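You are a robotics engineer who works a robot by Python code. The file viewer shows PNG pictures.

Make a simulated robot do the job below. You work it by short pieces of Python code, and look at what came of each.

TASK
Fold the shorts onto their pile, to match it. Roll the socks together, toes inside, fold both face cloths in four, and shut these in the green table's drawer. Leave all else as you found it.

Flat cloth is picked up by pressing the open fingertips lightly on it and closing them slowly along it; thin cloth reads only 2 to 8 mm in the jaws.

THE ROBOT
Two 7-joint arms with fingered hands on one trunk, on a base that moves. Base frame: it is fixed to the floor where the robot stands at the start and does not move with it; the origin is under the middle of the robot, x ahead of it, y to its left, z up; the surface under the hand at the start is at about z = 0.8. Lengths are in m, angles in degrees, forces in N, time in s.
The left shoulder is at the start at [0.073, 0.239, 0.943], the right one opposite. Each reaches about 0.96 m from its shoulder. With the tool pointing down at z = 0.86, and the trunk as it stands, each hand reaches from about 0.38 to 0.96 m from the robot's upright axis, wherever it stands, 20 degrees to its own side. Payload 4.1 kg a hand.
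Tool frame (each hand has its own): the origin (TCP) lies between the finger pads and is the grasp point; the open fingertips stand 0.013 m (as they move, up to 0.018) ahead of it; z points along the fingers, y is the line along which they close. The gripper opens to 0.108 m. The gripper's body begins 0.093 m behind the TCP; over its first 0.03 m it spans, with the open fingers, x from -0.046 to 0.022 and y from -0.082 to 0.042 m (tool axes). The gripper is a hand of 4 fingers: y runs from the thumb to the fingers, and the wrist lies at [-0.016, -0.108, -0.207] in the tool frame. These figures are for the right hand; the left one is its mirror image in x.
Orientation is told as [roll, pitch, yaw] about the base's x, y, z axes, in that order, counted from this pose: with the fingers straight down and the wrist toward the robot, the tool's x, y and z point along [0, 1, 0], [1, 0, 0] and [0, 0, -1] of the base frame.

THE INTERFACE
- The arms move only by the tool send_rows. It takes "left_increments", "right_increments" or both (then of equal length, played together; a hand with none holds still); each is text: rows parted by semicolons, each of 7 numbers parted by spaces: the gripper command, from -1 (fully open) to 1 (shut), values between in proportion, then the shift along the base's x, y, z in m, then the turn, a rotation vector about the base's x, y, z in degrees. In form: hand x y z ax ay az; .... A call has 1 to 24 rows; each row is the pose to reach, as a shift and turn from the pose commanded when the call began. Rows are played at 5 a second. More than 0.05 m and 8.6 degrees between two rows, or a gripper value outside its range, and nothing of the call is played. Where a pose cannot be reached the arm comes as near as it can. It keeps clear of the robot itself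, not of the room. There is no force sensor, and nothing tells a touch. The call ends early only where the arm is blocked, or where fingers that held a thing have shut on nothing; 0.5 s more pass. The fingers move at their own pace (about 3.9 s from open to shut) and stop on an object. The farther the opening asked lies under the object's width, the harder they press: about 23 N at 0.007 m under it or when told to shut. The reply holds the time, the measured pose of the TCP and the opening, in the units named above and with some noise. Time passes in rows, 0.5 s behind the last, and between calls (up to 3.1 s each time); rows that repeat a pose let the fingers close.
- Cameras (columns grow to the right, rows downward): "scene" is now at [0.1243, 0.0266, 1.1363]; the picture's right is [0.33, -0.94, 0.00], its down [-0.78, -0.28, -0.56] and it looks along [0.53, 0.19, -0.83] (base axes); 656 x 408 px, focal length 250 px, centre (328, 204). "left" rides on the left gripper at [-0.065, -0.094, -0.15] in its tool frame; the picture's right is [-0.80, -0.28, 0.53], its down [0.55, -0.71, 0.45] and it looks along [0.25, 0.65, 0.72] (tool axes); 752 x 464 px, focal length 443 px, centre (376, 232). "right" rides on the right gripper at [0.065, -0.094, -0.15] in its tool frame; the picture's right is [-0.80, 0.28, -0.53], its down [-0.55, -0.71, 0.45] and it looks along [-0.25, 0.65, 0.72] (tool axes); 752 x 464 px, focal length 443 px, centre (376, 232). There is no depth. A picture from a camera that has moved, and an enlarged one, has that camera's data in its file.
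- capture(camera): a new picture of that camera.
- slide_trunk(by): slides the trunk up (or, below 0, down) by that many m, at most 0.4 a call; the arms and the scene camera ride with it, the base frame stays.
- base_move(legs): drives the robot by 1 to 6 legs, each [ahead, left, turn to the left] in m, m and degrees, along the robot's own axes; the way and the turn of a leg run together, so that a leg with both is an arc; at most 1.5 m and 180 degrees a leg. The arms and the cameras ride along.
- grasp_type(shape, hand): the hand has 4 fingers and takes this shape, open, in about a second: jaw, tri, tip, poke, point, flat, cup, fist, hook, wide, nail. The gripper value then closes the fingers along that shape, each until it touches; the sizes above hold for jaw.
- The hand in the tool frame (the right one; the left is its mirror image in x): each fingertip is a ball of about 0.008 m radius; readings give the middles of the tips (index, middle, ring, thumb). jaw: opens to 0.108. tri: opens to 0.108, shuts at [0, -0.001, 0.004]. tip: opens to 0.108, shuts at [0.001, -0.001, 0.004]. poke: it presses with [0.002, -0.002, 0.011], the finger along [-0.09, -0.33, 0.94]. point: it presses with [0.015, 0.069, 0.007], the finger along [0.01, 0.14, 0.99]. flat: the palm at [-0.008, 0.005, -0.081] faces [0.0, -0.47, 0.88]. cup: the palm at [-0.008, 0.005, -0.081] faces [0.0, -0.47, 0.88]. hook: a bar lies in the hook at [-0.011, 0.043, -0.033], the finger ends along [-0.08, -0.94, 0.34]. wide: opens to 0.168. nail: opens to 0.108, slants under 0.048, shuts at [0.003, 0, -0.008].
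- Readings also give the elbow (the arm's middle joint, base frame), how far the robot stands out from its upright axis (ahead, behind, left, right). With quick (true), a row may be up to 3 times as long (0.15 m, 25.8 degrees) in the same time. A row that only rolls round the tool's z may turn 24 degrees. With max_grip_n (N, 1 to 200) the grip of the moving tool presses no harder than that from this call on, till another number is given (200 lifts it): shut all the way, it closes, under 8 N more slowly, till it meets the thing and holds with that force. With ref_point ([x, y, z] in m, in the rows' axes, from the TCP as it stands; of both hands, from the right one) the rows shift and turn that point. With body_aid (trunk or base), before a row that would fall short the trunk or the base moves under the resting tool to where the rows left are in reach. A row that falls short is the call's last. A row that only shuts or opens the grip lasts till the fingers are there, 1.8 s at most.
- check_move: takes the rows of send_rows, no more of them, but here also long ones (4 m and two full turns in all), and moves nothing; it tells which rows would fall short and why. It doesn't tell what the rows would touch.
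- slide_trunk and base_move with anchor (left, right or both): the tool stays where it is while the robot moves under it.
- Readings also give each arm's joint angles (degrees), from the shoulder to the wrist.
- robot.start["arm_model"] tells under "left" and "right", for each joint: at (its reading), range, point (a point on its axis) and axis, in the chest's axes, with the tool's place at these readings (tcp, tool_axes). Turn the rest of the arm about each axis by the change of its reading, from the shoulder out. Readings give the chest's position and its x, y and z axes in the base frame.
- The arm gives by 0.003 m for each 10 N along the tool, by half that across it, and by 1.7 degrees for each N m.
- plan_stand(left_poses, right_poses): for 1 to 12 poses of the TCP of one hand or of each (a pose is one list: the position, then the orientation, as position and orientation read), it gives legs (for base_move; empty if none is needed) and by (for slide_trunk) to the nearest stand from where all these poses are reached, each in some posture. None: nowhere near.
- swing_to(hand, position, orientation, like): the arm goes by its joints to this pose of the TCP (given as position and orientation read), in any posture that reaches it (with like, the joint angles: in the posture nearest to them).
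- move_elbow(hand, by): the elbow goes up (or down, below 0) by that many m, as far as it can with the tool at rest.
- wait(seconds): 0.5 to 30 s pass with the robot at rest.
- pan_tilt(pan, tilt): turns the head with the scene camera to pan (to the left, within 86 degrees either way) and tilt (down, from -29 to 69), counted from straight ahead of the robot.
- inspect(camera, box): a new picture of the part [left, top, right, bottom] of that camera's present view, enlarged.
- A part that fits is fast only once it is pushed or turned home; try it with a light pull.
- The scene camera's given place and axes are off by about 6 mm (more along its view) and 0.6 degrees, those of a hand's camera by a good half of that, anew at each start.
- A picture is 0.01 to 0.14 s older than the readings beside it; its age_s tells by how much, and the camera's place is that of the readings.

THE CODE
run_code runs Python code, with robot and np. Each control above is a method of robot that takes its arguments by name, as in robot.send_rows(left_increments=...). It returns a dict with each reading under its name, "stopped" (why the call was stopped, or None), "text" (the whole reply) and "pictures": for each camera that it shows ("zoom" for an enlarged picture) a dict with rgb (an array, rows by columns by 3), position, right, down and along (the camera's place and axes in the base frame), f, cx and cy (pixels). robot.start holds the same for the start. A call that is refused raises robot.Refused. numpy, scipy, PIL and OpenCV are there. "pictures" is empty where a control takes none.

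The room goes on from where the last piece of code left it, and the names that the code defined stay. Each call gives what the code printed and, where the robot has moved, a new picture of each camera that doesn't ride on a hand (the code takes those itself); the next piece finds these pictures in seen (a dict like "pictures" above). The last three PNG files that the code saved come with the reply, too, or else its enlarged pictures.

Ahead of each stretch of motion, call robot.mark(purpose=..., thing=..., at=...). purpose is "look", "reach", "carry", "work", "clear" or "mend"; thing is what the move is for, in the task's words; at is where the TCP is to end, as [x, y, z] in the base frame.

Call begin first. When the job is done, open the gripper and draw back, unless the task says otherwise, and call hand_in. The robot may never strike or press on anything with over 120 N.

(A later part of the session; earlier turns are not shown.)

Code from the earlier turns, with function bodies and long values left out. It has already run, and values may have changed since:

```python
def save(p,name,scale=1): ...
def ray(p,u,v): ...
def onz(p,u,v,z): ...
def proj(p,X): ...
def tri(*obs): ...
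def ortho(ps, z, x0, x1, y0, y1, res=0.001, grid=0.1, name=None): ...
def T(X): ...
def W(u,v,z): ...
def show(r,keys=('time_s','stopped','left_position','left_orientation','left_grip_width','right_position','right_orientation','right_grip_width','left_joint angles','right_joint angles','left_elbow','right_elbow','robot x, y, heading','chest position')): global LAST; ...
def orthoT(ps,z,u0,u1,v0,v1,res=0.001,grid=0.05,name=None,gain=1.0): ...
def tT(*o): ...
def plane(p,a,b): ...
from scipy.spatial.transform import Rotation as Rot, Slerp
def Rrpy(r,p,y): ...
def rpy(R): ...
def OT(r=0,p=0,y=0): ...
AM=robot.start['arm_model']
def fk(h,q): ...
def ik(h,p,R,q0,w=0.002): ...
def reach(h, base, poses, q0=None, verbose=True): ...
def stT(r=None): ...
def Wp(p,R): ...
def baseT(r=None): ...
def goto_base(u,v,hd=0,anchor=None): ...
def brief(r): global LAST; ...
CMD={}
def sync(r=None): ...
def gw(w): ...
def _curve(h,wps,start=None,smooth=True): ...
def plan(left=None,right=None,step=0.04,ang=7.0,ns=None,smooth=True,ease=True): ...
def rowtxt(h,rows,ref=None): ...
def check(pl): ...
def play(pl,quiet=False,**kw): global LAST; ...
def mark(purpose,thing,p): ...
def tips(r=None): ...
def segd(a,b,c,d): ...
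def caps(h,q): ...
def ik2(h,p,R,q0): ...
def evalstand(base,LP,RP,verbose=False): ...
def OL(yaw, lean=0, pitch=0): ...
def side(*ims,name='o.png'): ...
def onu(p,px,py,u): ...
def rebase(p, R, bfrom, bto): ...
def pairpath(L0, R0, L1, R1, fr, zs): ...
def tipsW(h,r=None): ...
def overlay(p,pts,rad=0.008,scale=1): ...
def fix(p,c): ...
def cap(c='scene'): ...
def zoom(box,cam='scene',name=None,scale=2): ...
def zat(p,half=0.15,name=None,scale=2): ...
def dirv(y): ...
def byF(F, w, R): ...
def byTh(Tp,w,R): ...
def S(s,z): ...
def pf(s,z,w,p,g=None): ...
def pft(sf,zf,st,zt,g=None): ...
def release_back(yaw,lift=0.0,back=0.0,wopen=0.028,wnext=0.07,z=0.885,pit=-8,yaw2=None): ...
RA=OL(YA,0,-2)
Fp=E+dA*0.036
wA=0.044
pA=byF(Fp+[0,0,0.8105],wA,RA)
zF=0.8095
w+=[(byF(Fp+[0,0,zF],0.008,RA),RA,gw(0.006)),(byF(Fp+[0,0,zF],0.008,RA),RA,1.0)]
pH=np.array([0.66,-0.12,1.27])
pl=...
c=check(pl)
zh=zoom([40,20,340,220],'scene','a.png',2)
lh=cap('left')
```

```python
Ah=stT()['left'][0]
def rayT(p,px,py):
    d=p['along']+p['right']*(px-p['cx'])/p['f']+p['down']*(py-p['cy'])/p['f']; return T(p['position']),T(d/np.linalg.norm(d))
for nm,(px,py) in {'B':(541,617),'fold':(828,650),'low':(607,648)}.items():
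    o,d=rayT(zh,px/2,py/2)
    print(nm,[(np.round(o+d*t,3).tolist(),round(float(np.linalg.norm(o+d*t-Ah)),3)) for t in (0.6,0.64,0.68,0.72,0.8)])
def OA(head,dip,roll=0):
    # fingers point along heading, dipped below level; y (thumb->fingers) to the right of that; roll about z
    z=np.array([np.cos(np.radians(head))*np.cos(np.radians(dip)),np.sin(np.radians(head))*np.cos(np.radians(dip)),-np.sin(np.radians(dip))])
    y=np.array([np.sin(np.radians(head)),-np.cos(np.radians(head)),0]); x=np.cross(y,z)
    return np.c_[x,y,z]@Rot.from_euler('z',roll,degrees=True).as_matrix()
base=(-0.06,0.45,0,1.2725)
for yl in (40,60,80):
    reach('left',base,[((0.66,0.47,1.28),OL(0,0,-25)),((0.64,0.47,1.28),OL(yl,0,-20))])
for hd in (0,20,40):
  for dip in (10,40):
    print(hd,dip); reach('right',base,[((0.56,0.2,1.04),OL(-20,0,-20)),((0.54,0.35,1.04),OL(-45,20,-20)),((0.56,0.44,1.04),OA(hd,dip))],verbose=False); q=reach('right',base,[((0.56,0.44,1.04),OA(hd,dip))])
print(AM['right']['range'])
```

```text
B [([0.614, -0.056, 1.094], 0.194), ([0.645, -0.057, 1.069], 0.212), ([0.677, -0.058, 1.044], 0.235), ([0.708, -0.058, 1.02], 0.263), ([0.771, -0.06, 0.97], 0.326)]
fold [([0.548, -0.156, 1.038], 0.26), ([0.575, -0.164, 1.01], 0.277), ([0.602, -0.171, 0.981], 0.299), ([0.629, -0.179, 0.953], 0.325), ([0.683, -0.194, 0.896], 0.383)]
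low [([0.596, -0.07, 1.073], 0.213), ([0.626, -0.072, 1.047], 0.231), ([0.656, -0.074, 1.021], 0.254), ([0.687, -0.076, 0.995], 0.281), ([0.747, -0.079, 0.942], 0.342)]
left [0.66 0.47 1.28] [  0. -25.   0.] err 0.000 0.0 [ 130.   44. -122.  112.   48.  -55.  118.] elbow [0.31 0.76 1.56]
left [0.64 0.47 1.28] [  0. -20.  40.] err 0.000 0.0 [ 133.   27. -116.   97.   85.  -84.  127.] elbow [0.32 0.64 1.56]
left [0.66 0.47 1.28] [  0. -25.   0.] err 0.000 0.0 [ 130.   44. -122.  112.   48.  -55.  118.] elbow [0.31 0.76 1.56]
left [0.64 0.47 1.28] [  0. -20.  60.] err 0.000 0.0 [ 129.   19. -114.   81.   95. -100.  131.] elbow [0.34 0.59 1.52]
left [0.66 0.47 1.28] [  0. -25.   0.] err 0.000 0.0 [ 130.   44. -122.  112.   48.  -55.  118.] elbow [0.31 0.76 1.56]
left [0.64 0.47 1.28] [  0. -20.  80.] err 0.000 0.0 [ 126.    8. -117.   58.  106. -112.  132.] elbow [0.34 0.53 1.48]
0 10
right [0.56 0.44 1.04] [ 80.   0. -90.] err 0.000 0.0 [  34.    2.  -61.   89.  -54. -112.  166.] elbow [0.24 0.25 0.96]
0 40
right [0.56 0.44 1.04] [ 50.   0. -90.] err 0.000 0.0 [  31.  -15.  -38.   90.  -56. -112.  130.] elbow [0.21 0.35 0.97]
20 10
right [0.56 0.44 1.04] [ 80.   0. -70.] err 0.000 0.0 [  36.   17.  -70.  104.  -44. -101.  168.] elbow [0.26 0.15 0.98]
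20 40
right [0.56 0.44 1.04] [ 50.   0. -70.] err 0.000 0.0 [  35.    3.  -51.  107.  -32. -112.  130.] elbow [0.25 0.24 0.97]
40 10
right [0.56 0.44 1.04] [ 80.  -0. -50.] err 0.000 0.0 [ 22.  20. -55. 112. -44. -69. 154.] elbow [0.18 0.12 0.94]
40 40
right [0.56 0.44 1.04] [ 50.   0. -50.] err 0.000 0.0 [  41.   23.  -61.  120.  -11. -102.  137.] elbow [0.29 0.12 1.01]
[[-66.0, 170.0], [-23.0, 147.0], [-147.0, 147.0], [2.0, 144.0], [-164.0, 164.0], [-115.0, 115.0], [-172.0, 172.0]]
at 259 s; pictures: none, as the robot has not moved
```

```python
for cz in (1.2725,1.40):
  base=(-0.06,0.45,0,cz)
  for pit in (-10,5,20):
    q=LAST['left_joint angles']
    for yl in (0,30,60,90,110,130):
        q=reach('left',base,[((0.62,0.50,1.24),OL(yl,0,pit))],q0=q,verbose=(yl>=90))
print(chr(10)); zoom([130,120,270,210],'scene','a.png',2)
```

```text
left [0.62 0.5  1.24] [  0. -10.  90.] err 0.000 0.0 [ 126.   15. -119.   67.  118. -107.  145.] elbow [0.35 0.57 1.5 ]
left [0.62 0.5  1.24] [ -0. -10. 110.] err 0.002 0.9 [ 126.    1. -144.   43.  146. -112.  142.] elbow [0.34 0.5  1.45]
left [0.62 0.5  1.24] [  0. -10. 130.] err 0.017 8.3 [ 127.    4. -144.   44.  156. -112.  159.] elbow [0.34 0.51 1.47]
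left [0.62 0.5  1.24] [ 0.  5. 90.] err 0.000 0.0 [ 125.   24. -112.   73.  120.  -99.  147.] elbow [0.35 0.63 1.52]
left [0.62 0.5  1.24] [  0.   5. 110.] err 0.000 0.0 [ 123.   20. -113.   61.  129. -107.  160.] elbow [0.36 0.61 1.49]
left [0.62 0.5  1.24] [  0.   5. 130.] err 0.000 0.0 [ 123.   13. -124.   45.  145. -112.  168.] elbow [0.36 0.57 1.48]
left [0.62 0.5  1.24] [ 0. 20. 90.] err 0.000 0.0 [ 121.   34. -103.   79.  120.  -93.  149.] elbow [0.35 0.7  1.51]
left [0.62 0.5  1.24] [  0.  20. 110.] err 0.000 0.0 [ 122.   32. -105.   74.  127.  -95.  166.] elbow [0.36 0.69 1.51]
left [0.62 0.5  1.24] [  0.  20. 130.] err 0.000 0.0 [ 132.   21. -131.   65.  154.  -89.  169.] elbow [0.33 0.61 1.54]
left [0.62 0.5  1.24] [  0. -10.  90.] err 0.000 0.0 [ 114.   14. -115.   72.  110. -102.  155.] elbow [0.38 0.59 1.55]
left [0.62 0.5  1.24] [ -0. -10. 110.] err 0.000 0.0 [ 111.    7. -117.   52.  121. -112.  161.] elbow [0.39 0.56 1.52]
left [0.62 0.5  1.24] [  0. -10. 130.] err 0.007 3.4 [ 113.   -2. -144.   35.  154. -112.  162.] elbow [0.37 0.51 1.5 ]
left [0.62 0.5  1.24] [ 0.  5. 90.] err 0.000 0.0 [ 118.   22. -117.   79.  117.  -88.  155.] elbow [0.38 0.63 1.59]
left [0.62 0.5  1.24] [  0.   5. 110.] err 0.000 0.0 [ 116.   18. -116.   68.  126.  -95.  166.] elbow [0.38 0.61 1.57]
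left [0.62 0.5  1.24] [  0.   5. 130.] err 0.000 0.0 [ 119.    8. -134.   53.  151.  -96.  169.] elbow [0.37 0.55 1.56]
left [0.62 0.5  1.24] [ 0. 20. 90.] err 0.000 0.0 [ 113.   32. -108.   86.  114.  -81.  156.] elbow [0.38 0.71 1.59]
left [0.62 0.5  1.24] [  0.  20. 110.] err 0.000 0.0 [ 117.   29. -114.   81.  125.  -80.  169.] elbow [0.38 0.68 1.6 ]
left [0.62 0.5  1.24] [  0.  20. 130.] err 0.000 0.0 [ 127.   15. -138.   72.  157.  -73.  169.] elbow [0.35 0.58 1.63]
at 262 s; pictures: a.png
```

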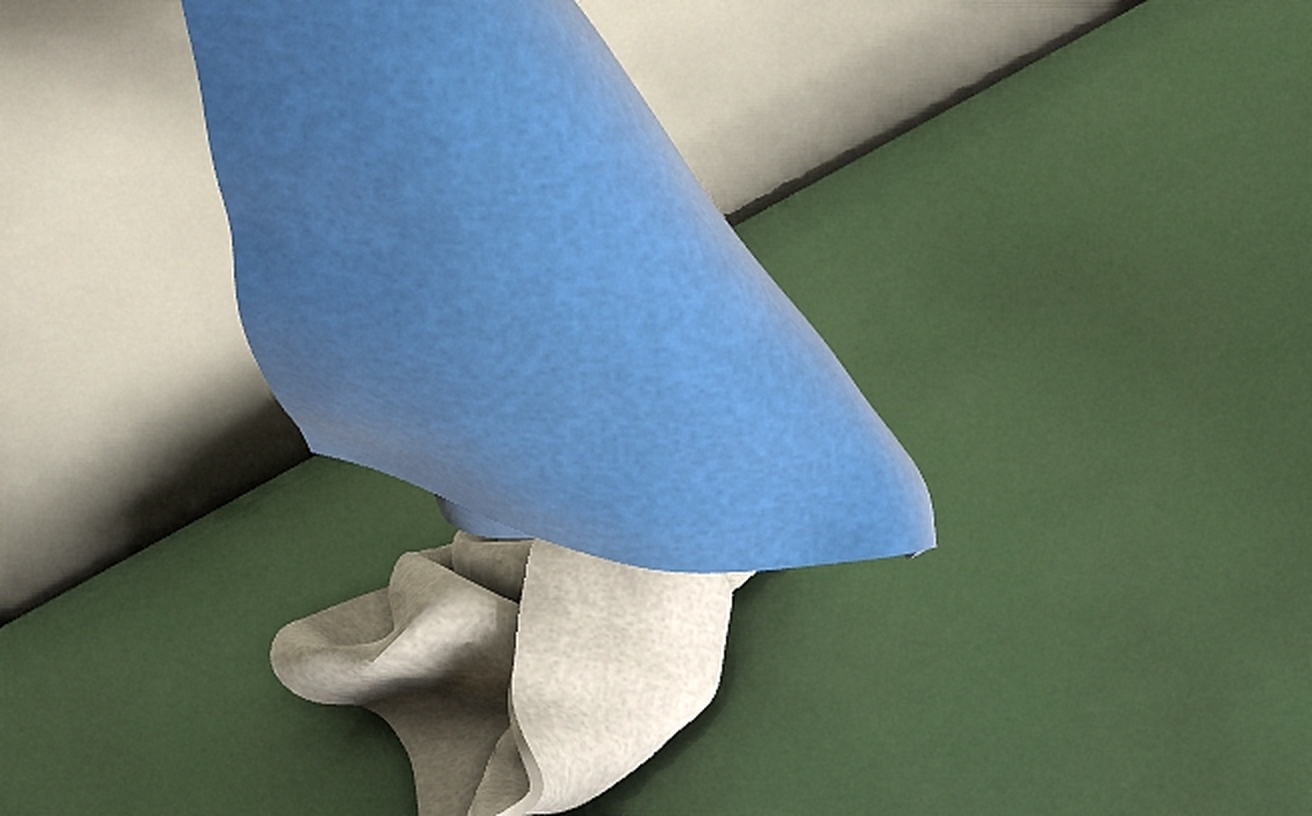

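```python
mark('carry','blue face cloth',(0.62,0.47,1.27))
r=goto_base(-0.06,0.45,0); brief(r); sync()
r=robot.pan_tilt(pan=0,tilt=50); LAST=r
pl=plan(left=[((0.62,0.47,1.27),OL(70,0,0),1.0)],right=[((0.50,0.25,1.04),OL(-30,35,0),gw(0.06))])
c=check(pl); print(c['text'][:400])
zoom([178,20,478,220],'scene','a.png',1.5)
```

```text
t 264.9 stopped None base [-0.061  0.439 -0.1  ] chest z 1.2721
  left [0.5741 0.4859 1.2704] [ -0.  -30.1 -17.3] w 0.0 q [ 128.   60. -124.  131.   22.  -50.  121.] elb [0.27 0.85 1.54]
  right [0.6405 0.14   0.9994] [ 0.1  0.  17.9] w 0.0592 q [ 67.  71. -80. 106.  58. -43.  48.] elb [ 0.26 -0.1   1.28]
check (14 rows): every row is in reach
left fingertips at the last pose, as now bent (base frame): [[0.732, 0.295, 1.265], [0.717, 0.3, 1.266], [0.701, 0.306, 1.269], [0.721, 0.283, 1.268]]
right fingertips at the last pose, as now bent (base frame): [[0.58, 0.09, 1.042], [0.571, 0.079, 1.032], [0.558, 0.066, 1.024], [0.52, 0.135, 1.036]]
every row is in reach
left fingertips at the last pose, as now bent (base frame): [[0.732, 0.295, 1.265], [0.717, 0.3, 1.266], [0.701, 0.306, 1.269], [0.721, 0.283, 1.268]]
right fingertips at the last pose, as now bent (base frame): [[0.58, 0.09, 1.042], [0.571, 0.079, 1.032], [0.558, 0.066, 1.024], [0.52, 0.135, 1.036]]
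at 266 s; pictures: scene, a.png
```

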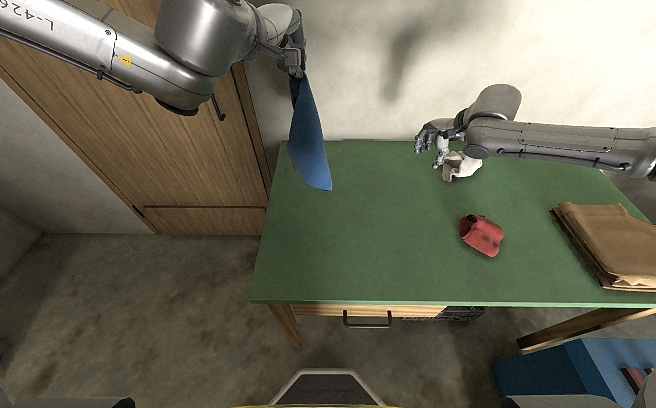

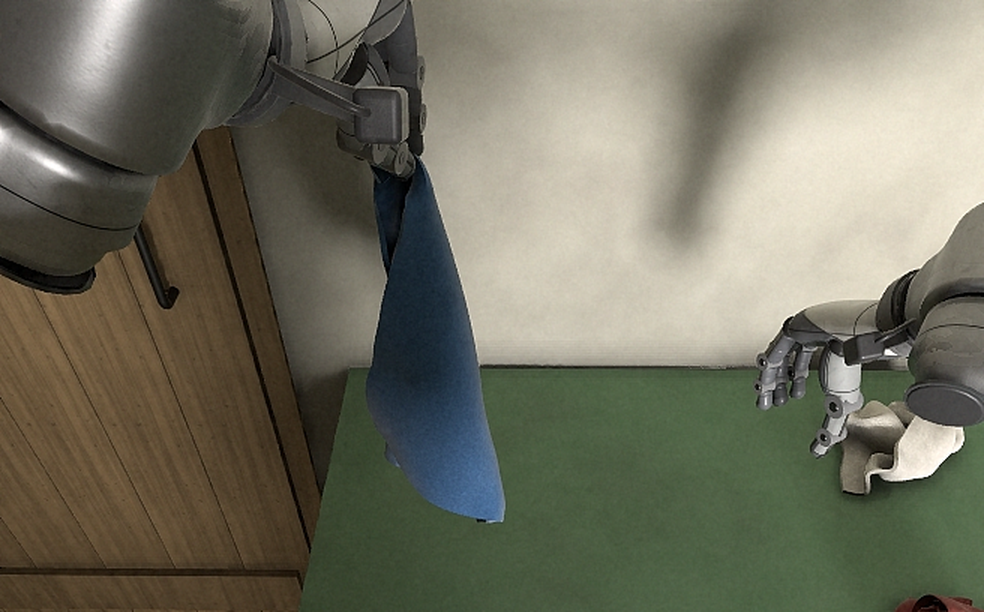

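```python
zh2=zoom([200,60,420,200],'scene','a.png',1.5); zs=zat((0.49,-0.06,0.82),0.07,'b.png',1.5); save(cap('right'),'r.png',1)
```

```text
at 269 s; pictures: a.png, b.png, r.png
```

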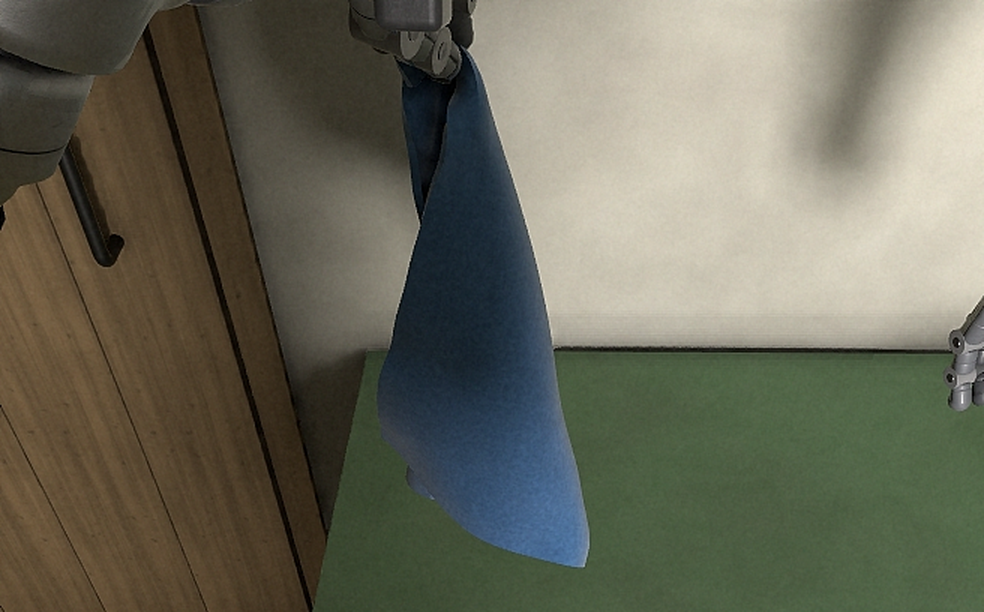

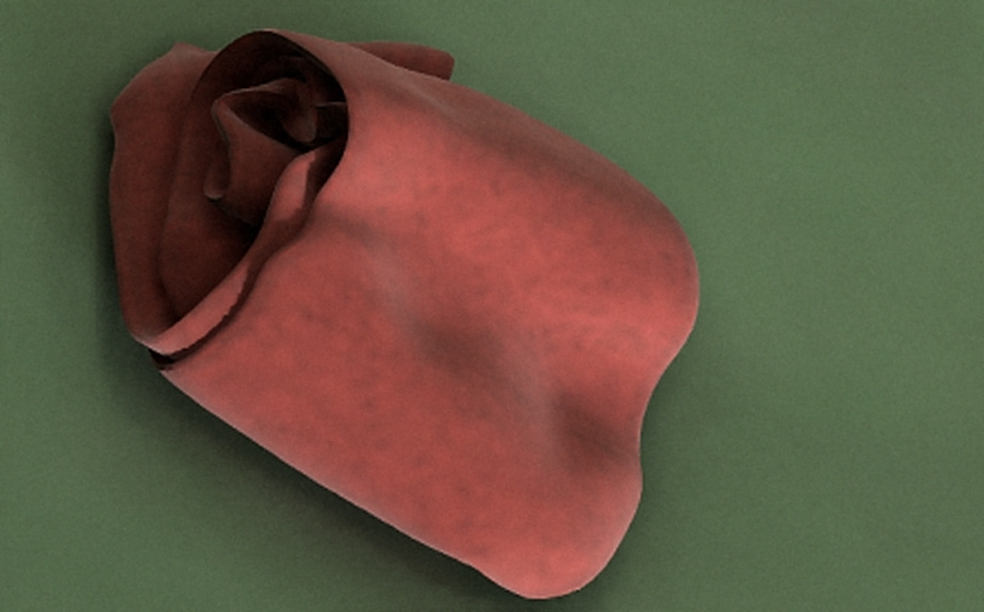

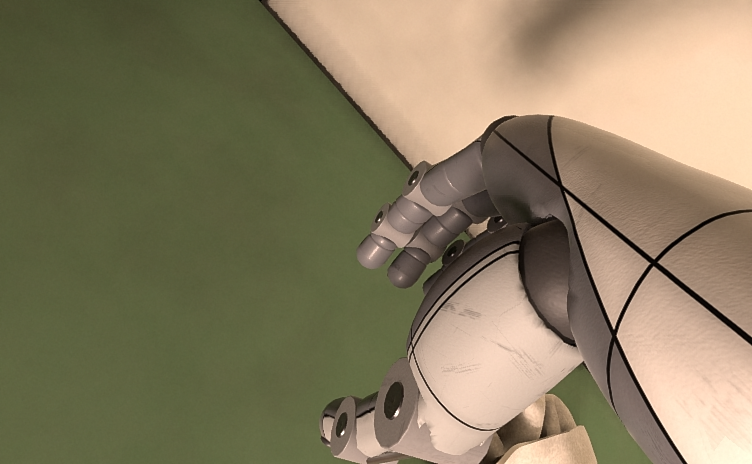

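```python
pL=np.array([0.635,0.50,1.27])
pl=plan(left=[((0.61,0.49,1.27),OL(45,0,-12),1.0),(pL,OL(103,0,6),1.0)],right=[((0.54,0.24,1.04),OL(-20,25,0),gw(0.06)),((0.46,0.36,1.07),OA(38,28),gw(0.06))],ang=7.5)
c=check(pl); print(c['text'][:300])
print(evalstand((-0.061,0.439,0,1.272),[x[:2] for x in pl['left'][::3]],[x[:2] for x in pl['right'][::3]]))
if 'every row' in c['text']:
    mark('reach','blue face cloth',(0.46,0.36,1.07))
    r=play(pl)
```

```text
check (17 rows): every row is in reach
left fingertips at the last pose, as now bent (base frame): [[0.749, 0.323, 1.264], [0.734, 0.319, 1.265], [0.718, 0.316, 1.269], [0.747, 0.308, 1.268]]
right fingertips at the last pose, as now bent (base frame): [[0.56, 0.195, 1.076], [0.552, 0.191, 1.061], [0.541, 0.186, 1.046], [0.524, 0.261, 1.065]]
every row is in reach
left fingertips at the last pose, as now bent (base frame): [[0.749, 0.323, 1.264], [0.734, 0.319, 1.265], [0.718, 0.316, 1.269], [0.747, 0.308, 1.268]]
right fingertips at the last pose, as now bent (base frame): [[0.56, 0.195, 1.076], [0.552, 0.191, 1.061], [0.541, 0.186, 1.0
(np.float64(0.0), np.float64(0.086), 1)
t 273.4 stopped None base [-0.061  0.439 -0.1  ] chest z 1.2722
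  left [0.6351 0.4992 1.27  ] [  0.2   5.9 103.2] w 0.0 q [ 126.   20. -115.   58.  127. -107.  149.] elb [0.35 0.6  1.51]
  right [0.4595 0.3597 1.0701] [ 61.8   0.  -51.8] w 0.0592 q [  32.   34.  -68.  140.  -27. -105.  145.] elb [0.23 0.03 1.  ]
  err {'left': array([ 0.0001, -0.0008,  0.    ]), 'right': array([-0.0005, -0.0003,  0.0001])}
at 273 s; pictures: scene
```

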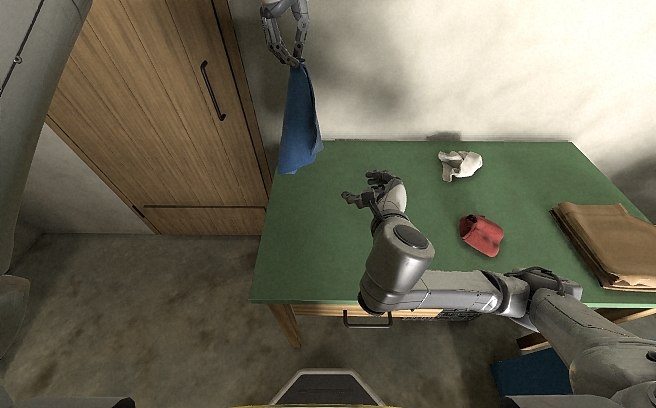

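```python
zh=zoom([200,50,420,190],'scene','a.png',2); rh=cap('right'); save(rh,'r.png',1.5)
```

```text
at 275 s; pictures: a.png, r.png
```

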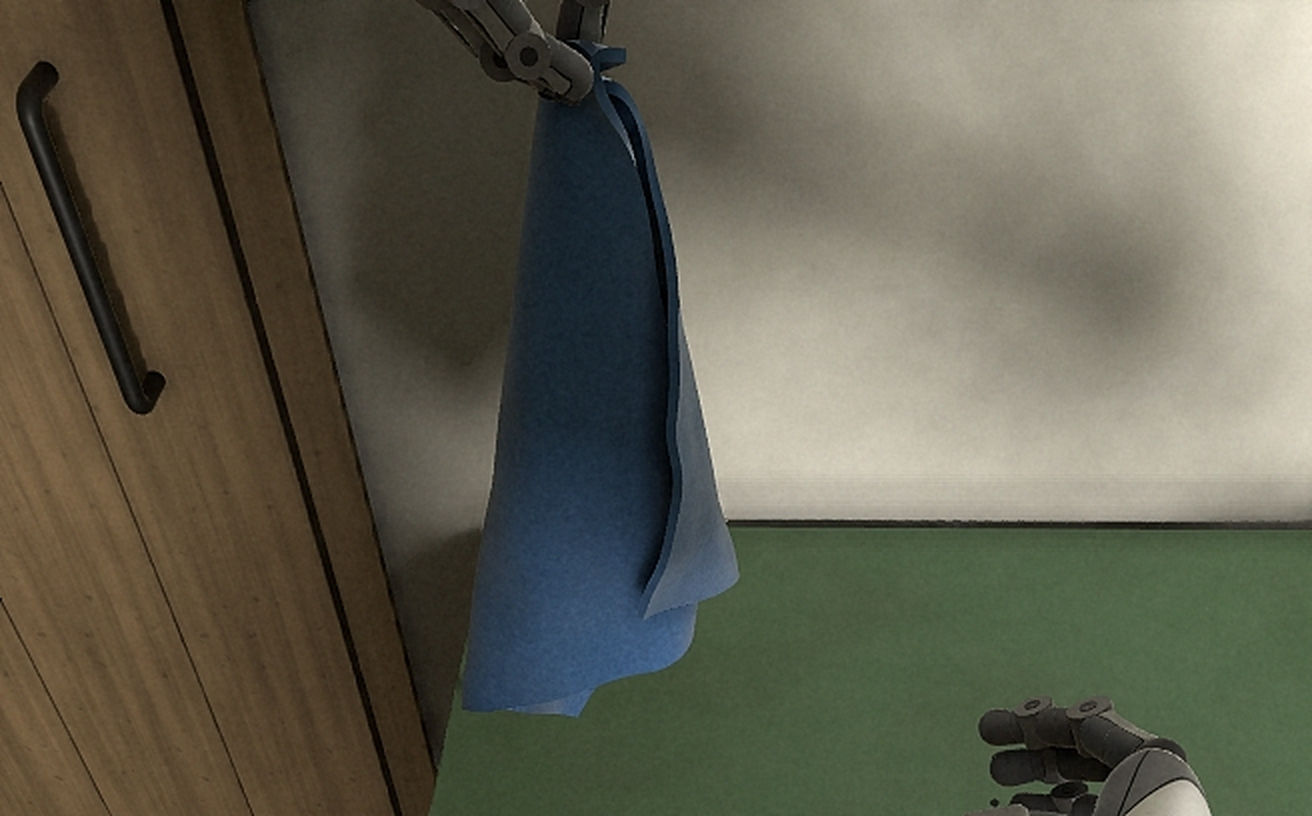

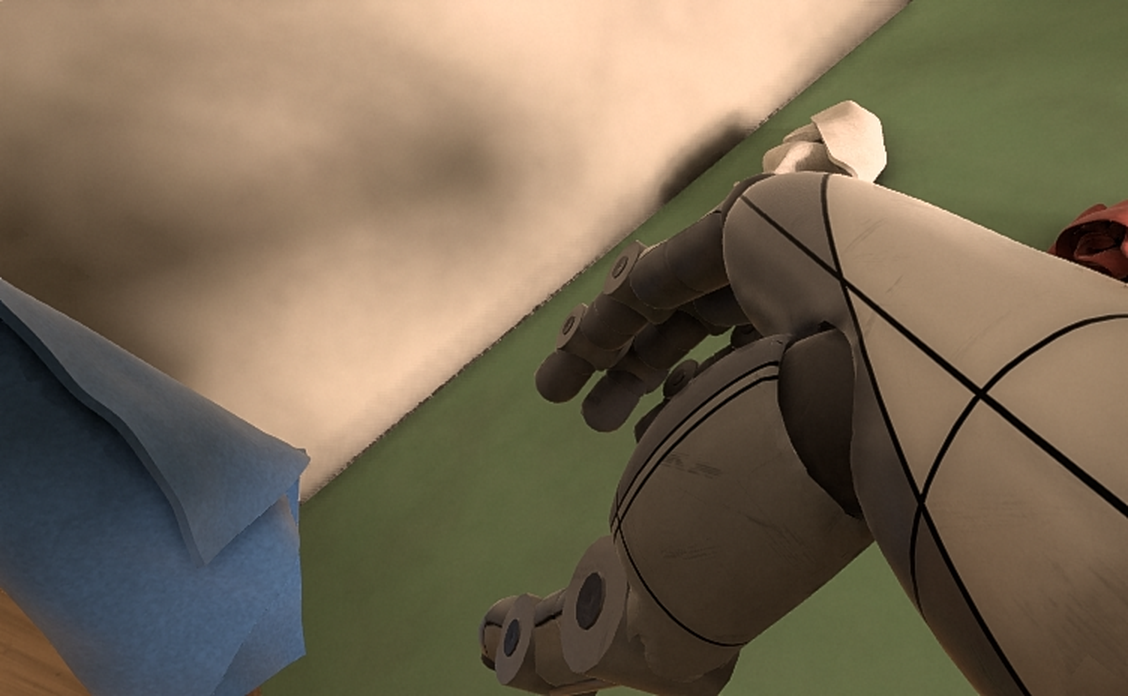

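```python
zh=zoom([270,120,360,180],'scene','a.png',2); rz=zoom([0,200,420,464],'right','r.png',1.5)
zh0=zoom([200,50,420,190],'scene')
print(tT((zh0,646/2,617/2),(rh,206/1.5,565/1.5)))
print(tT((zh0,738/2,578/2),(rh,308/1.5,457/1.5)))
```

```text
(array([0.5911, 0.4854, 1.0478]), [array([-0.3,  0.6]), array([-0.1, -1. ])])
(array([0.6627, 0.4429, 1.0163]), [array([ 1.4, -1.5]), array([-0.3,  2.6])])
at 275 s; pictures: a.png, r.png
```

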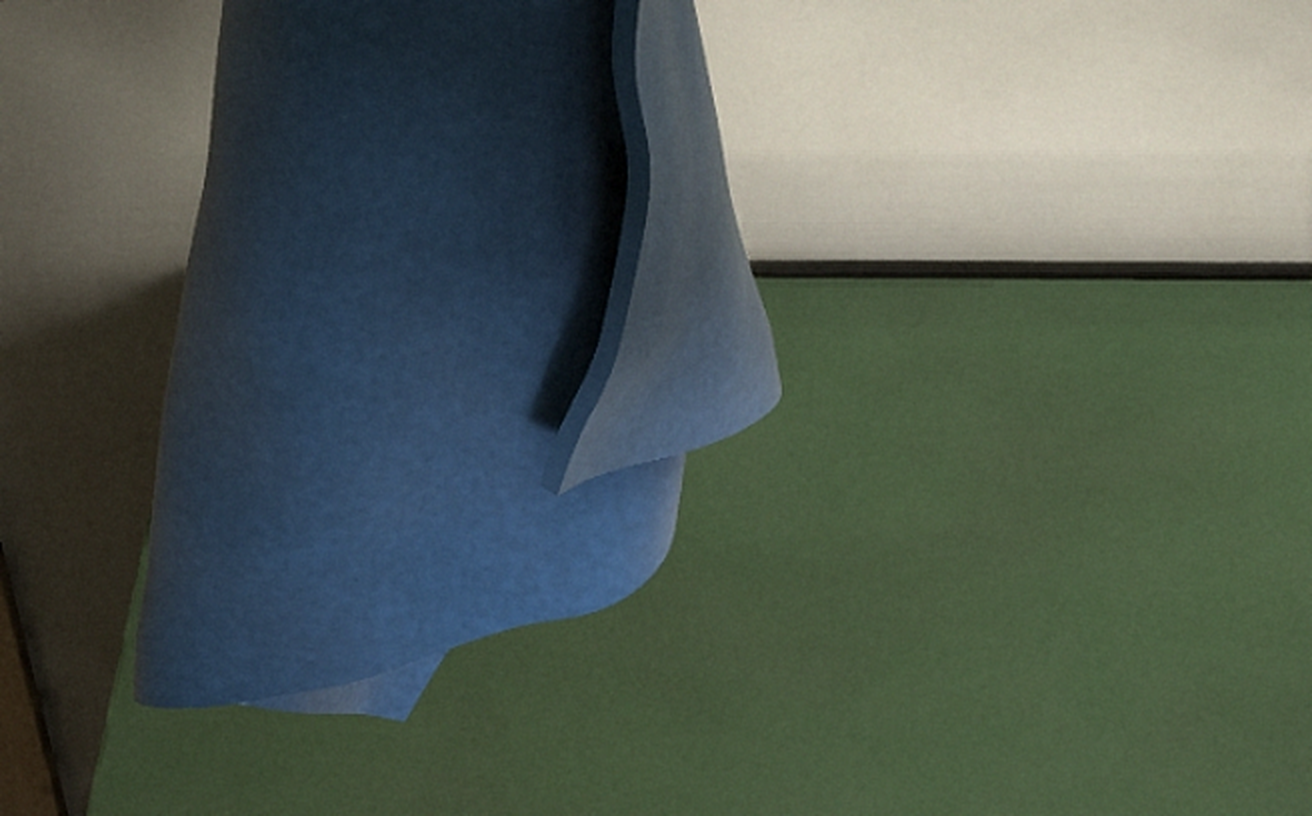

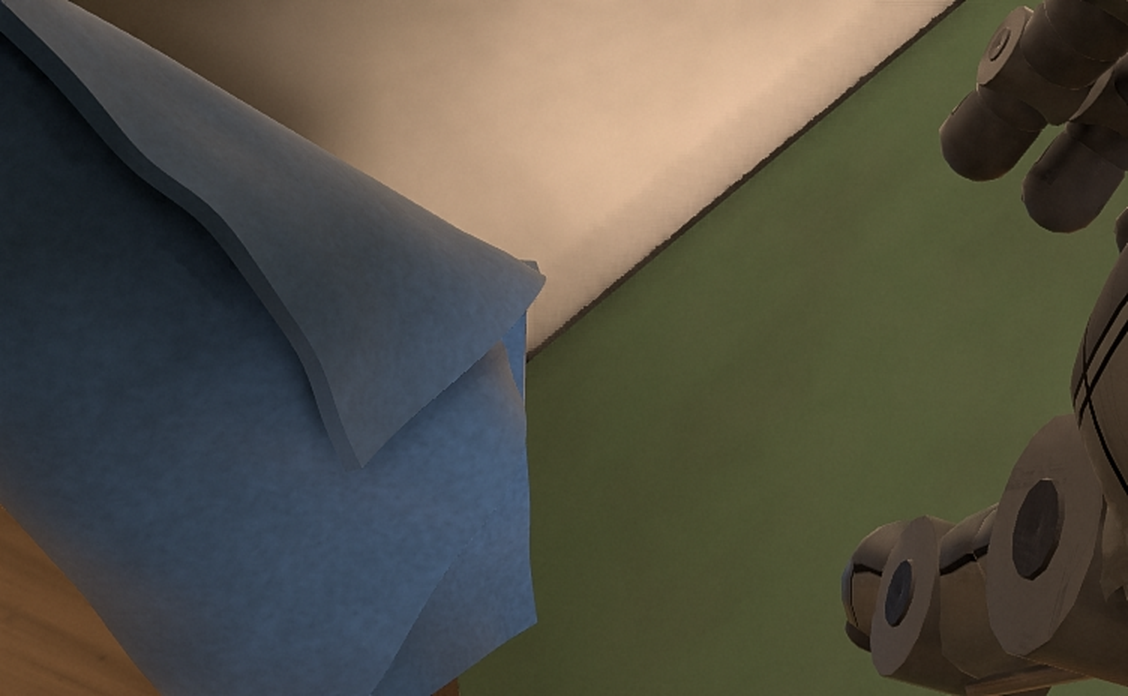

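```python
print(tT((zh,560/2,494/2),(rz,362/1.5,466/1.5)), tT((zh,610/2,372/2),(rz,314/1.5,350/1.5)), tT((zh,648/2,150/2),(rz,224/1.5,212/1.5)))
pL=np.array([0.625,0.47,1.27])
pR=np.array([0.535,0.435,1.07])
pl=plan(left=[(pL,OL(124,0,10),1.0)],right=[(pR,OA(12,8),gw(0.045))],ang=4.5)
c=check(pl); print(c['text'][:300])
print(evalstand((-0.061,0.439,0,1.272),[x[:2] for x in pl['left'][::3]],[x[:2] for x in pl['right'][::3]]))
c2=check(plan(right=[(pR,OA(12,8),gw(0.045)),((0.61,0.445,1.068),OA(10,8),None)])); print(c2['text'][:100])
if 'every row' in c['text']:
    mark('reach','blue face cloth',pR)
    r=play(pl)
```

```text
(array([0.5911, 0.4859, 1.047 ]), [array([ 0.1, -0.2]), array([-0. ,  0.3])]) (array([0.5946, 0.474 , 1.0751]), [array([ 3. , -3.9]), array([-0.4,  5.5])]) (array([0.6148, 0.4673, 1.1081]), [array([-0.1,  0.2]), array([ 0. , -0.2])])
check (8 rows): every row is in reach
left fingertips at the last pose, as now bent (base frame): [[0.728, 0.296, 1.263], [0.716, 0.289, 1.264], [0.702, 0.279, 1.269], [0.731, 0.283, 1.269]]
right fingertips at the last pose, as now bent (base frame): [[0.633, 0.241, 1.079], [0.631, 0.24, 1.061], [0.624, 0.241, 1.043], [0.635, 0.316, 1.066]]
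every row is in reach
left fingertips at the last pose, as now bent (base frame): [[0.728, 0.296, 1.263], [0.716, 0.289, 1.264], [0.702, 0.279, 1.269], [0.731, 0.283, 1.269]]
right fingertips at the last pose, as now bent (base frame): [[0.633, 0.241, 1.079], [0.631, 0.24, 1.061], [0.624, 0.241, 1.0
(np.float64(0.003), np.float64(0.027), 1)
check (7 rows): every row is in reach
right fingertips at the last pose, as now bent (base frame): [[0.707, 0.231, 1.077], [0.704, 0.23, 1.059], [0.698, 0.231, 1.041], [0.711, 0.306, 1.064]]
every row is in reach
right fingertips at the last pose, as now bent (base frame): [[0.707, 0.231, 1
t 278.0 stopped None base [-0.061  0.439 -0.1  ] chest z 1.2719
  left [0.6255 0.4694 1.2692] [  0.    9.7 124. ] w 0.0 q [ 124.   16. -114.   47.  137. -112.  167.] elb [0.35 0.57 1.49]
  right [0.5347 0.4355 1.0705] [ 81.9  -0.  -78. ] w 0.0453 q [ 27.   3. -57. 102. -61. -99. 155.] elb [0.2  0.22 0.94]
  err {'left': array([ 0.0005, -0.0006, -0.0008]), 'right': array([-0.0003,  0.0005,  0.0005])}
at 278 s; pictures: scene
```

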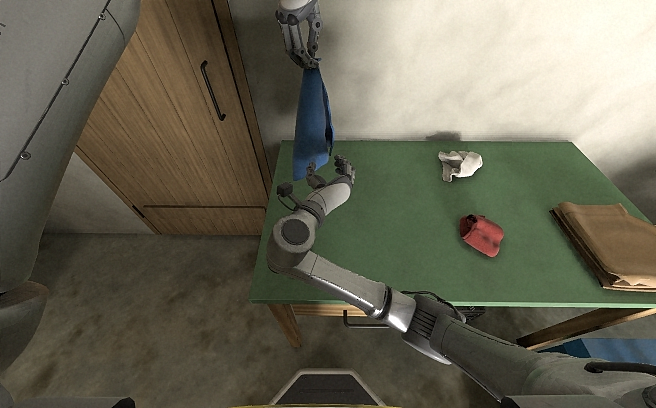

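```python
zh=zoom([275,120,385,190],'scene','a.png',2); rh=cap('right'); save(rh,'r.png',2)
```

```text
at 280 s; pictures: a.png, r.png
```

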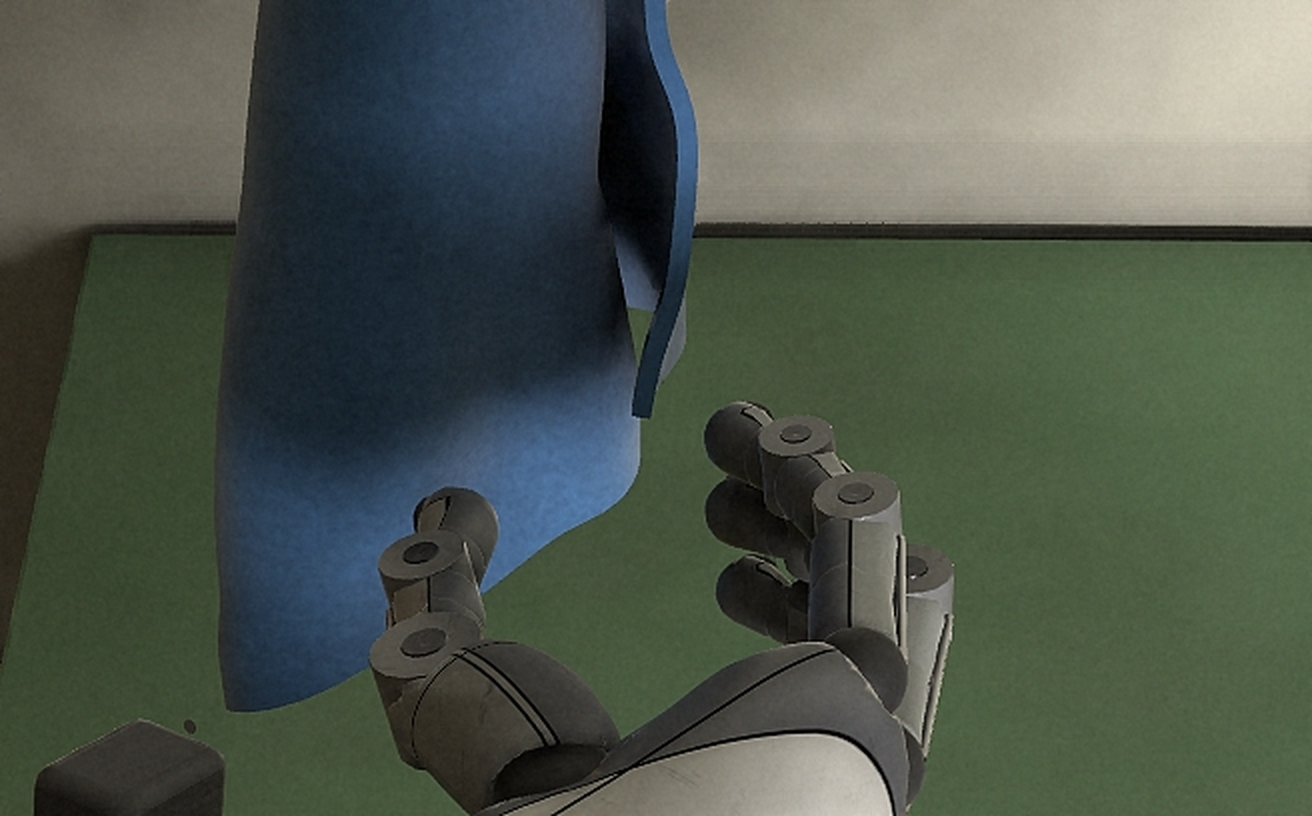

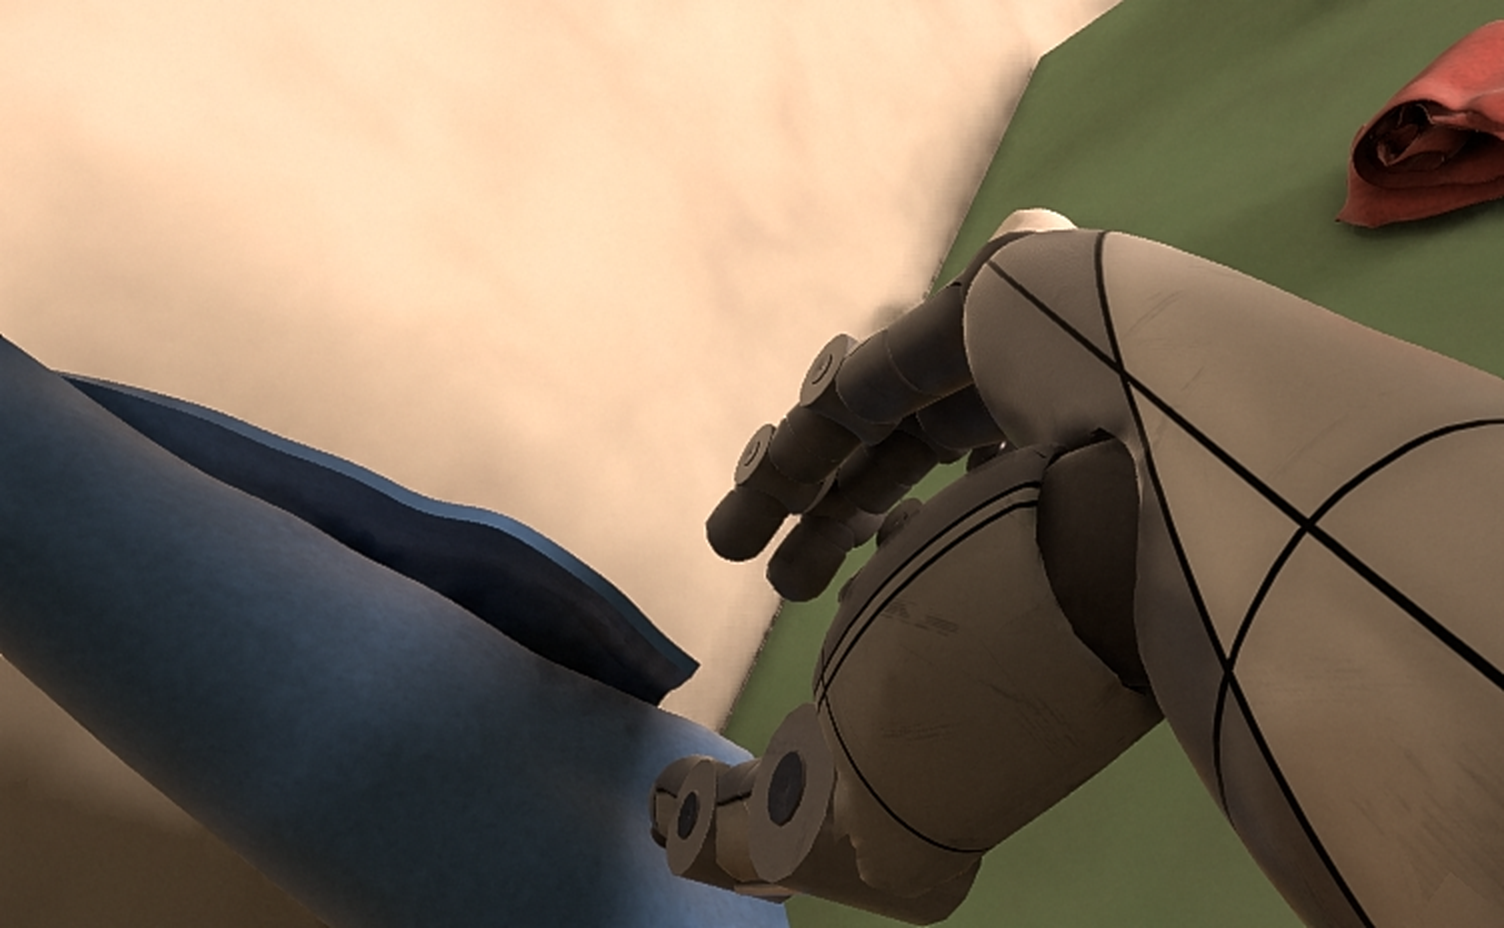

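```python
Bp,e=tT((zh,651/2,417/2),(rh,699/2,663/2)); print(Bp,e)
def match(p1,px1,p2,poly):
    best=None; poly=np.array(poly,float)
    for a,b in zip(poly[:-1],poly[1:]):
        for t in np.linspace(0,1,30):
            q=a+(b-a)*t; X,e=tT((p1,*px1),(p2,*q)); s=sum(np.linalg.norm(x) for x in e)
            if best is None or s<best[0]: best=(s,X,q)
    return np.round(best[1],4),round(best[0],2),best[2]
poly=np.array([(699,663),(650,620),(600,572),(550,540),(500,513),(430,498),(340,461),(200,407)])/2
for px in [(660,370),(680,300),(693,220),(695,130),(668,40)]: print(match(zh,np.array(px)/2,rh,poly))
zs=zoom([640,0,752,130],'right','r.png',1.5)
```

```text
[0.5815 0.429  1.0547] [array([1.9, 2.8]), array([-2.7,  0.6])]
(array([0.5759, 0.4282, 1.0737]), np.float64(0.2), array([325., 310.]))
(array([0.5818, 0.4239, 1.0876]), np.float64(0.37), array([302.5862, 288.4828]))
(array([0.5905, 0.4214, 1.1018]), np.float64(0.2), array([275.8621, 270.5517]))
(array([0.6003, 0.421 , 1.1172]), np.float64(0.1), array([245.1724, 255.4655]))
(array([0.6052, 0.4269, 1.1354]), np.float64(0.2), array([205.6897, 245.1724]))
at 280 s; pictures: r.png
```

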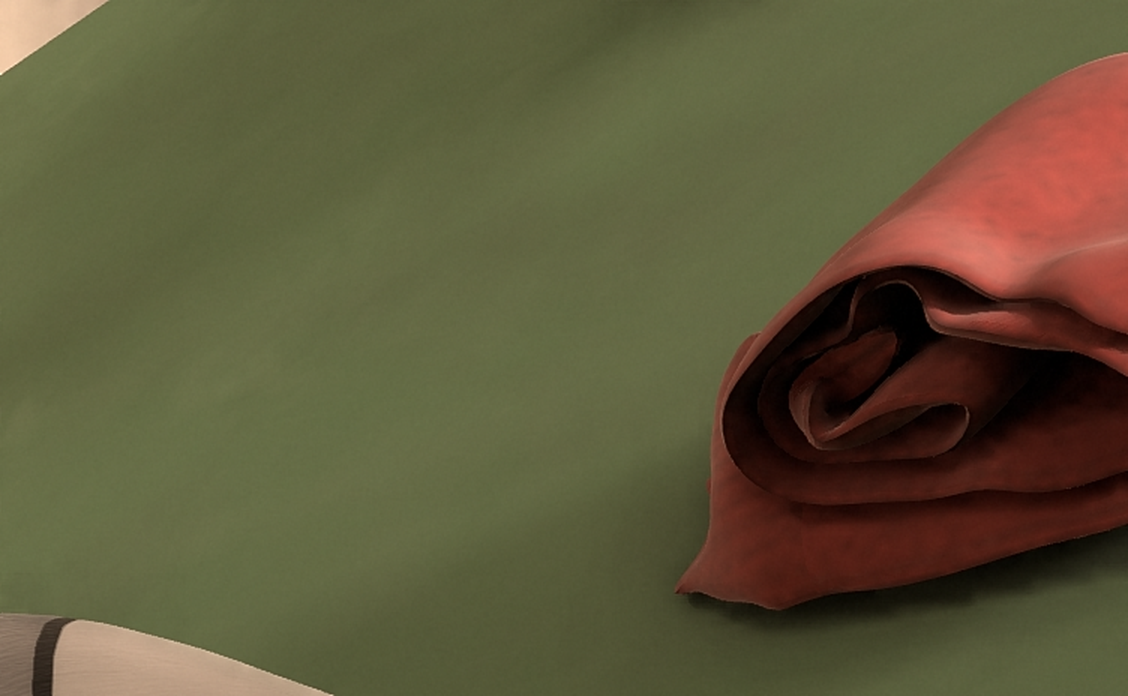

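```python
pG=np.array([0.605,0.424,1.077]); RG=OA(8,6)
mark('reach','blue face cloth',pG)
pl=plan(right=[((0.565,0.422,1.075),RG,gw(0.038)),((0.603,0.422,1.077),RG,gw(0.034)),(pG,RG,gw(0.006)),(pG,RG,1.0)],ns=[2,3,5,1])
c=check(pl); print(c['text'][:60])
r=play(pl,max_grip_n=200)
zh=zoom([275,120,385,190],'scene','a.png',1.5); rh=cap('right'); save(rh,'r.png',1.5)
```

```text
check (11 rows): every row is in reach
right fingertips at the last pose, as now bent (base frame): [[0.696, 0.219, 1.085], [0.694, 0.219, 1.067], [0.689, 0.219, 1.049], [0.701, 0.28, 1.074]]
every row is in reach
right fingertips at the last pose, as 
t 284.7 stopped None base [-0.061  0.439 -0.1  ] chest z 1.2723
  left [0.6256 0.4695 1.2694] [  0.    9.7 124. ] w 0.0 q [ 124.   16. -114.   47.  137. -112.  167.] elb [0.35 0.57 1.49]
  right [0.6047 0.4244 1.0773] [ 84.1   0.2 -82.2] w 0.0059 q [ 33.   2. -51.  90. -59. -95. 161.] elb [0.23 0.23 0.96]
  err {'right': array([-0.0003,  0.0004,  0.0003])}
at 285 s; pictures: scene, a.png, r.png
```

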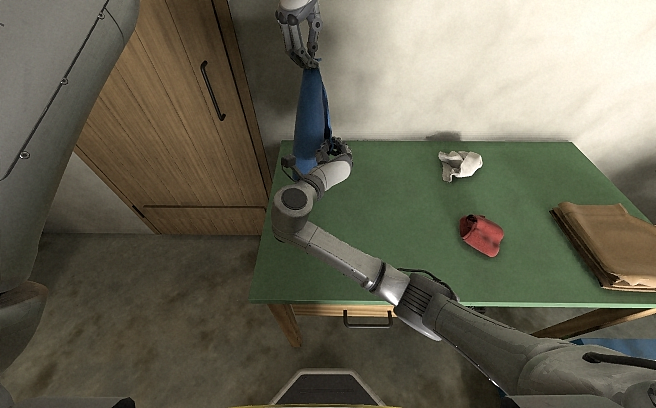

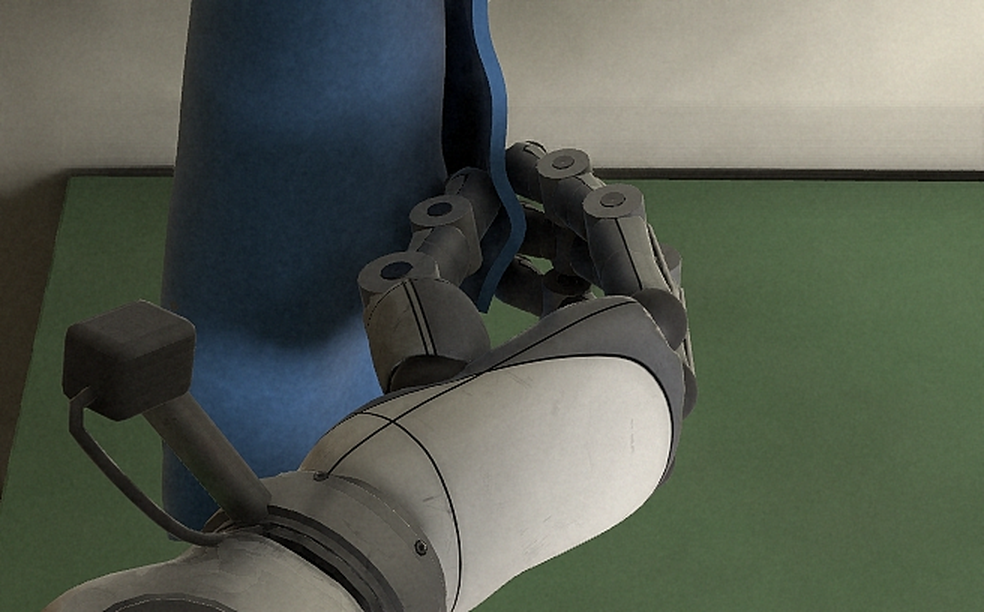

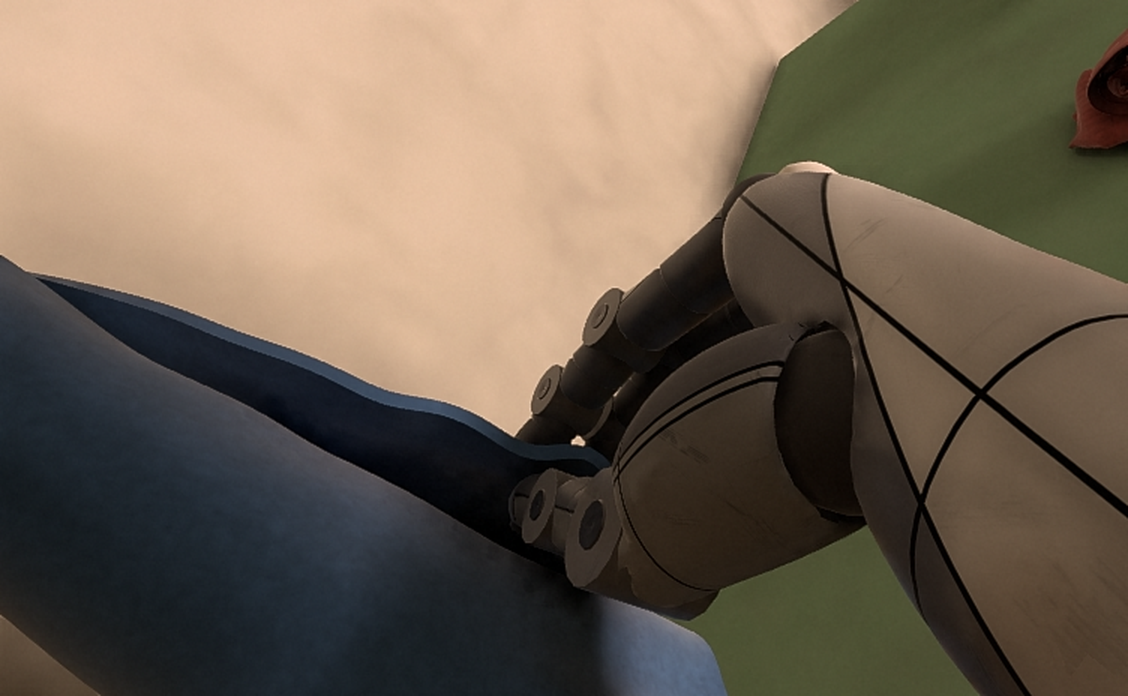

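```python
def slerp(Ra,Rb,t): return Slerp([0,1],Rot.from_matrix([Ra,Rb]))(t).as_matrix()
L0,RL0=CMD['left']; R0,RR0=CMD['right']
L1=np.array([0.48,0.575,1.09]); R1=np.array([0.48,0.375,1.09]); RL1=OL(-12,0,-8); RR1=OL(12,0,-8)
d0=R0-L0; d1=R1-L1
Ls=[];Rs=[]
for t,ty,tr in [(0.25,0.33,0.2),(0.5,0.62,0.46),(0.75,0.85,0.74),(1,1,1)]:
    Lp=L0+(L1-L0)*t; d=d0/np.linalg.norm(d0)*(1-tr)+d1/np.linalg.norm(d1)*tr; d=d/np.linalg.norm(d)*(0.2 if t==1 else 0.188)
    Ls.append((Lp,slerp(RL0,RL1,ty),1.0)); Rs.append((Lp+d,slerp(RR0,RR1,tr),1.0))
pl=plan(left=Ls,right=Rs,ang=8)
print(len(pl['left']),[round(float(np.linalg.norm(a[0]-b[0])),3) for a,b in zip(pl['left'],pl['right'])])
c=check(pl); print(c['text'][:200])
for i in range(0,len(pl['left']),3): print(i,evalstand((-0.061,0.439,0,1.272),[pl['left'][i][:2]],[pl['right'][i][:2]]))
```

```text
19 [0.198, 0.197, 0.195, 0.193, 0.191, 0.188, 0.185, 0.185, 0.186, 0.187, 0.188, 0.188, 0.187, 0.187, 0.188, 0.19, 0.193, 0.196, 0.2]
check (19 rows): every row is in reach
left fingertips at the last pose, as now bent (base frame): [[0.623, 0.42, 1.086], [0.626, 0.433, 1.086], [0.628, 0.451, 1.089], [0.609, 0.428, 1.087]]
right fingertips at the last pose, as now bent (base frame): [[0.571, 0.246, 1.088], [0.569, 0.226, 1.088], [0.564, 0.208, 1.091], [0.558, 0.237, 1.089]]
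every row is in reach
left fingertips at the last pose, as now bent (base frame): [[0.623, 0.42, 1.086], [0.626, 0.433, 1.086], [0.628, 0.451, 1.089], [0.609, 0.428, 1.087]]
right fingertips at the la
0 (np.float64(0.0), np.float64(0.074), 1)
3 (np.float64(0.029), np.float64(0.091), 1)
6 (np.float64(0.0), np.float64(0.114), 1)
9 (np.float64(0.0), np.float64(0.115), 1)
12 (np.float64(0.0), np.float64(0.108), 1)
15 (np.float64(0.0), np.float64(0.057), 1)
18 (np.float64(0.0), np.float64(0.07), 2)
at 286 s; pictures: scene
```

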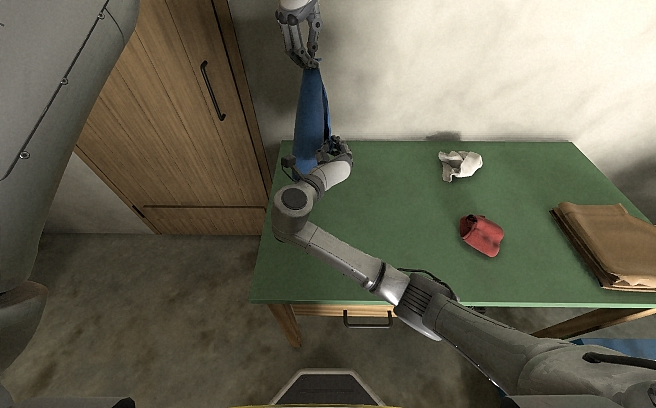

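```python
mark('work','blue face cloth',R1)
r=play(pl)
zoom([178,60,478,260],'scene','a.png',1.5)
```

```text
t 291.5 stopped None base [-0.061  0.439 -0.1  ] chest z 1.2728
  left [0.4811 0.5753 1.0899] [ -0.2  -8.1 -11.9] w 0.0 q [ 114.   65. -131.  143.   23.  -55.  119.] elb [0.29 0.9  1.47]
  right [0.4802 0.3755 1.0906] [-0.1 -8.1 12. ] w 0.0012 q [  54.   39.  -54.  140.   30. -104.   75.] elb [0.33 0.03 1.13]
  err {'left': array([ 0.0011,  0.0003, -0.0001]), 'right': array([0.0002, 0.0005, 0.0006])}
at 291 s; pictures: scene, a.png
```

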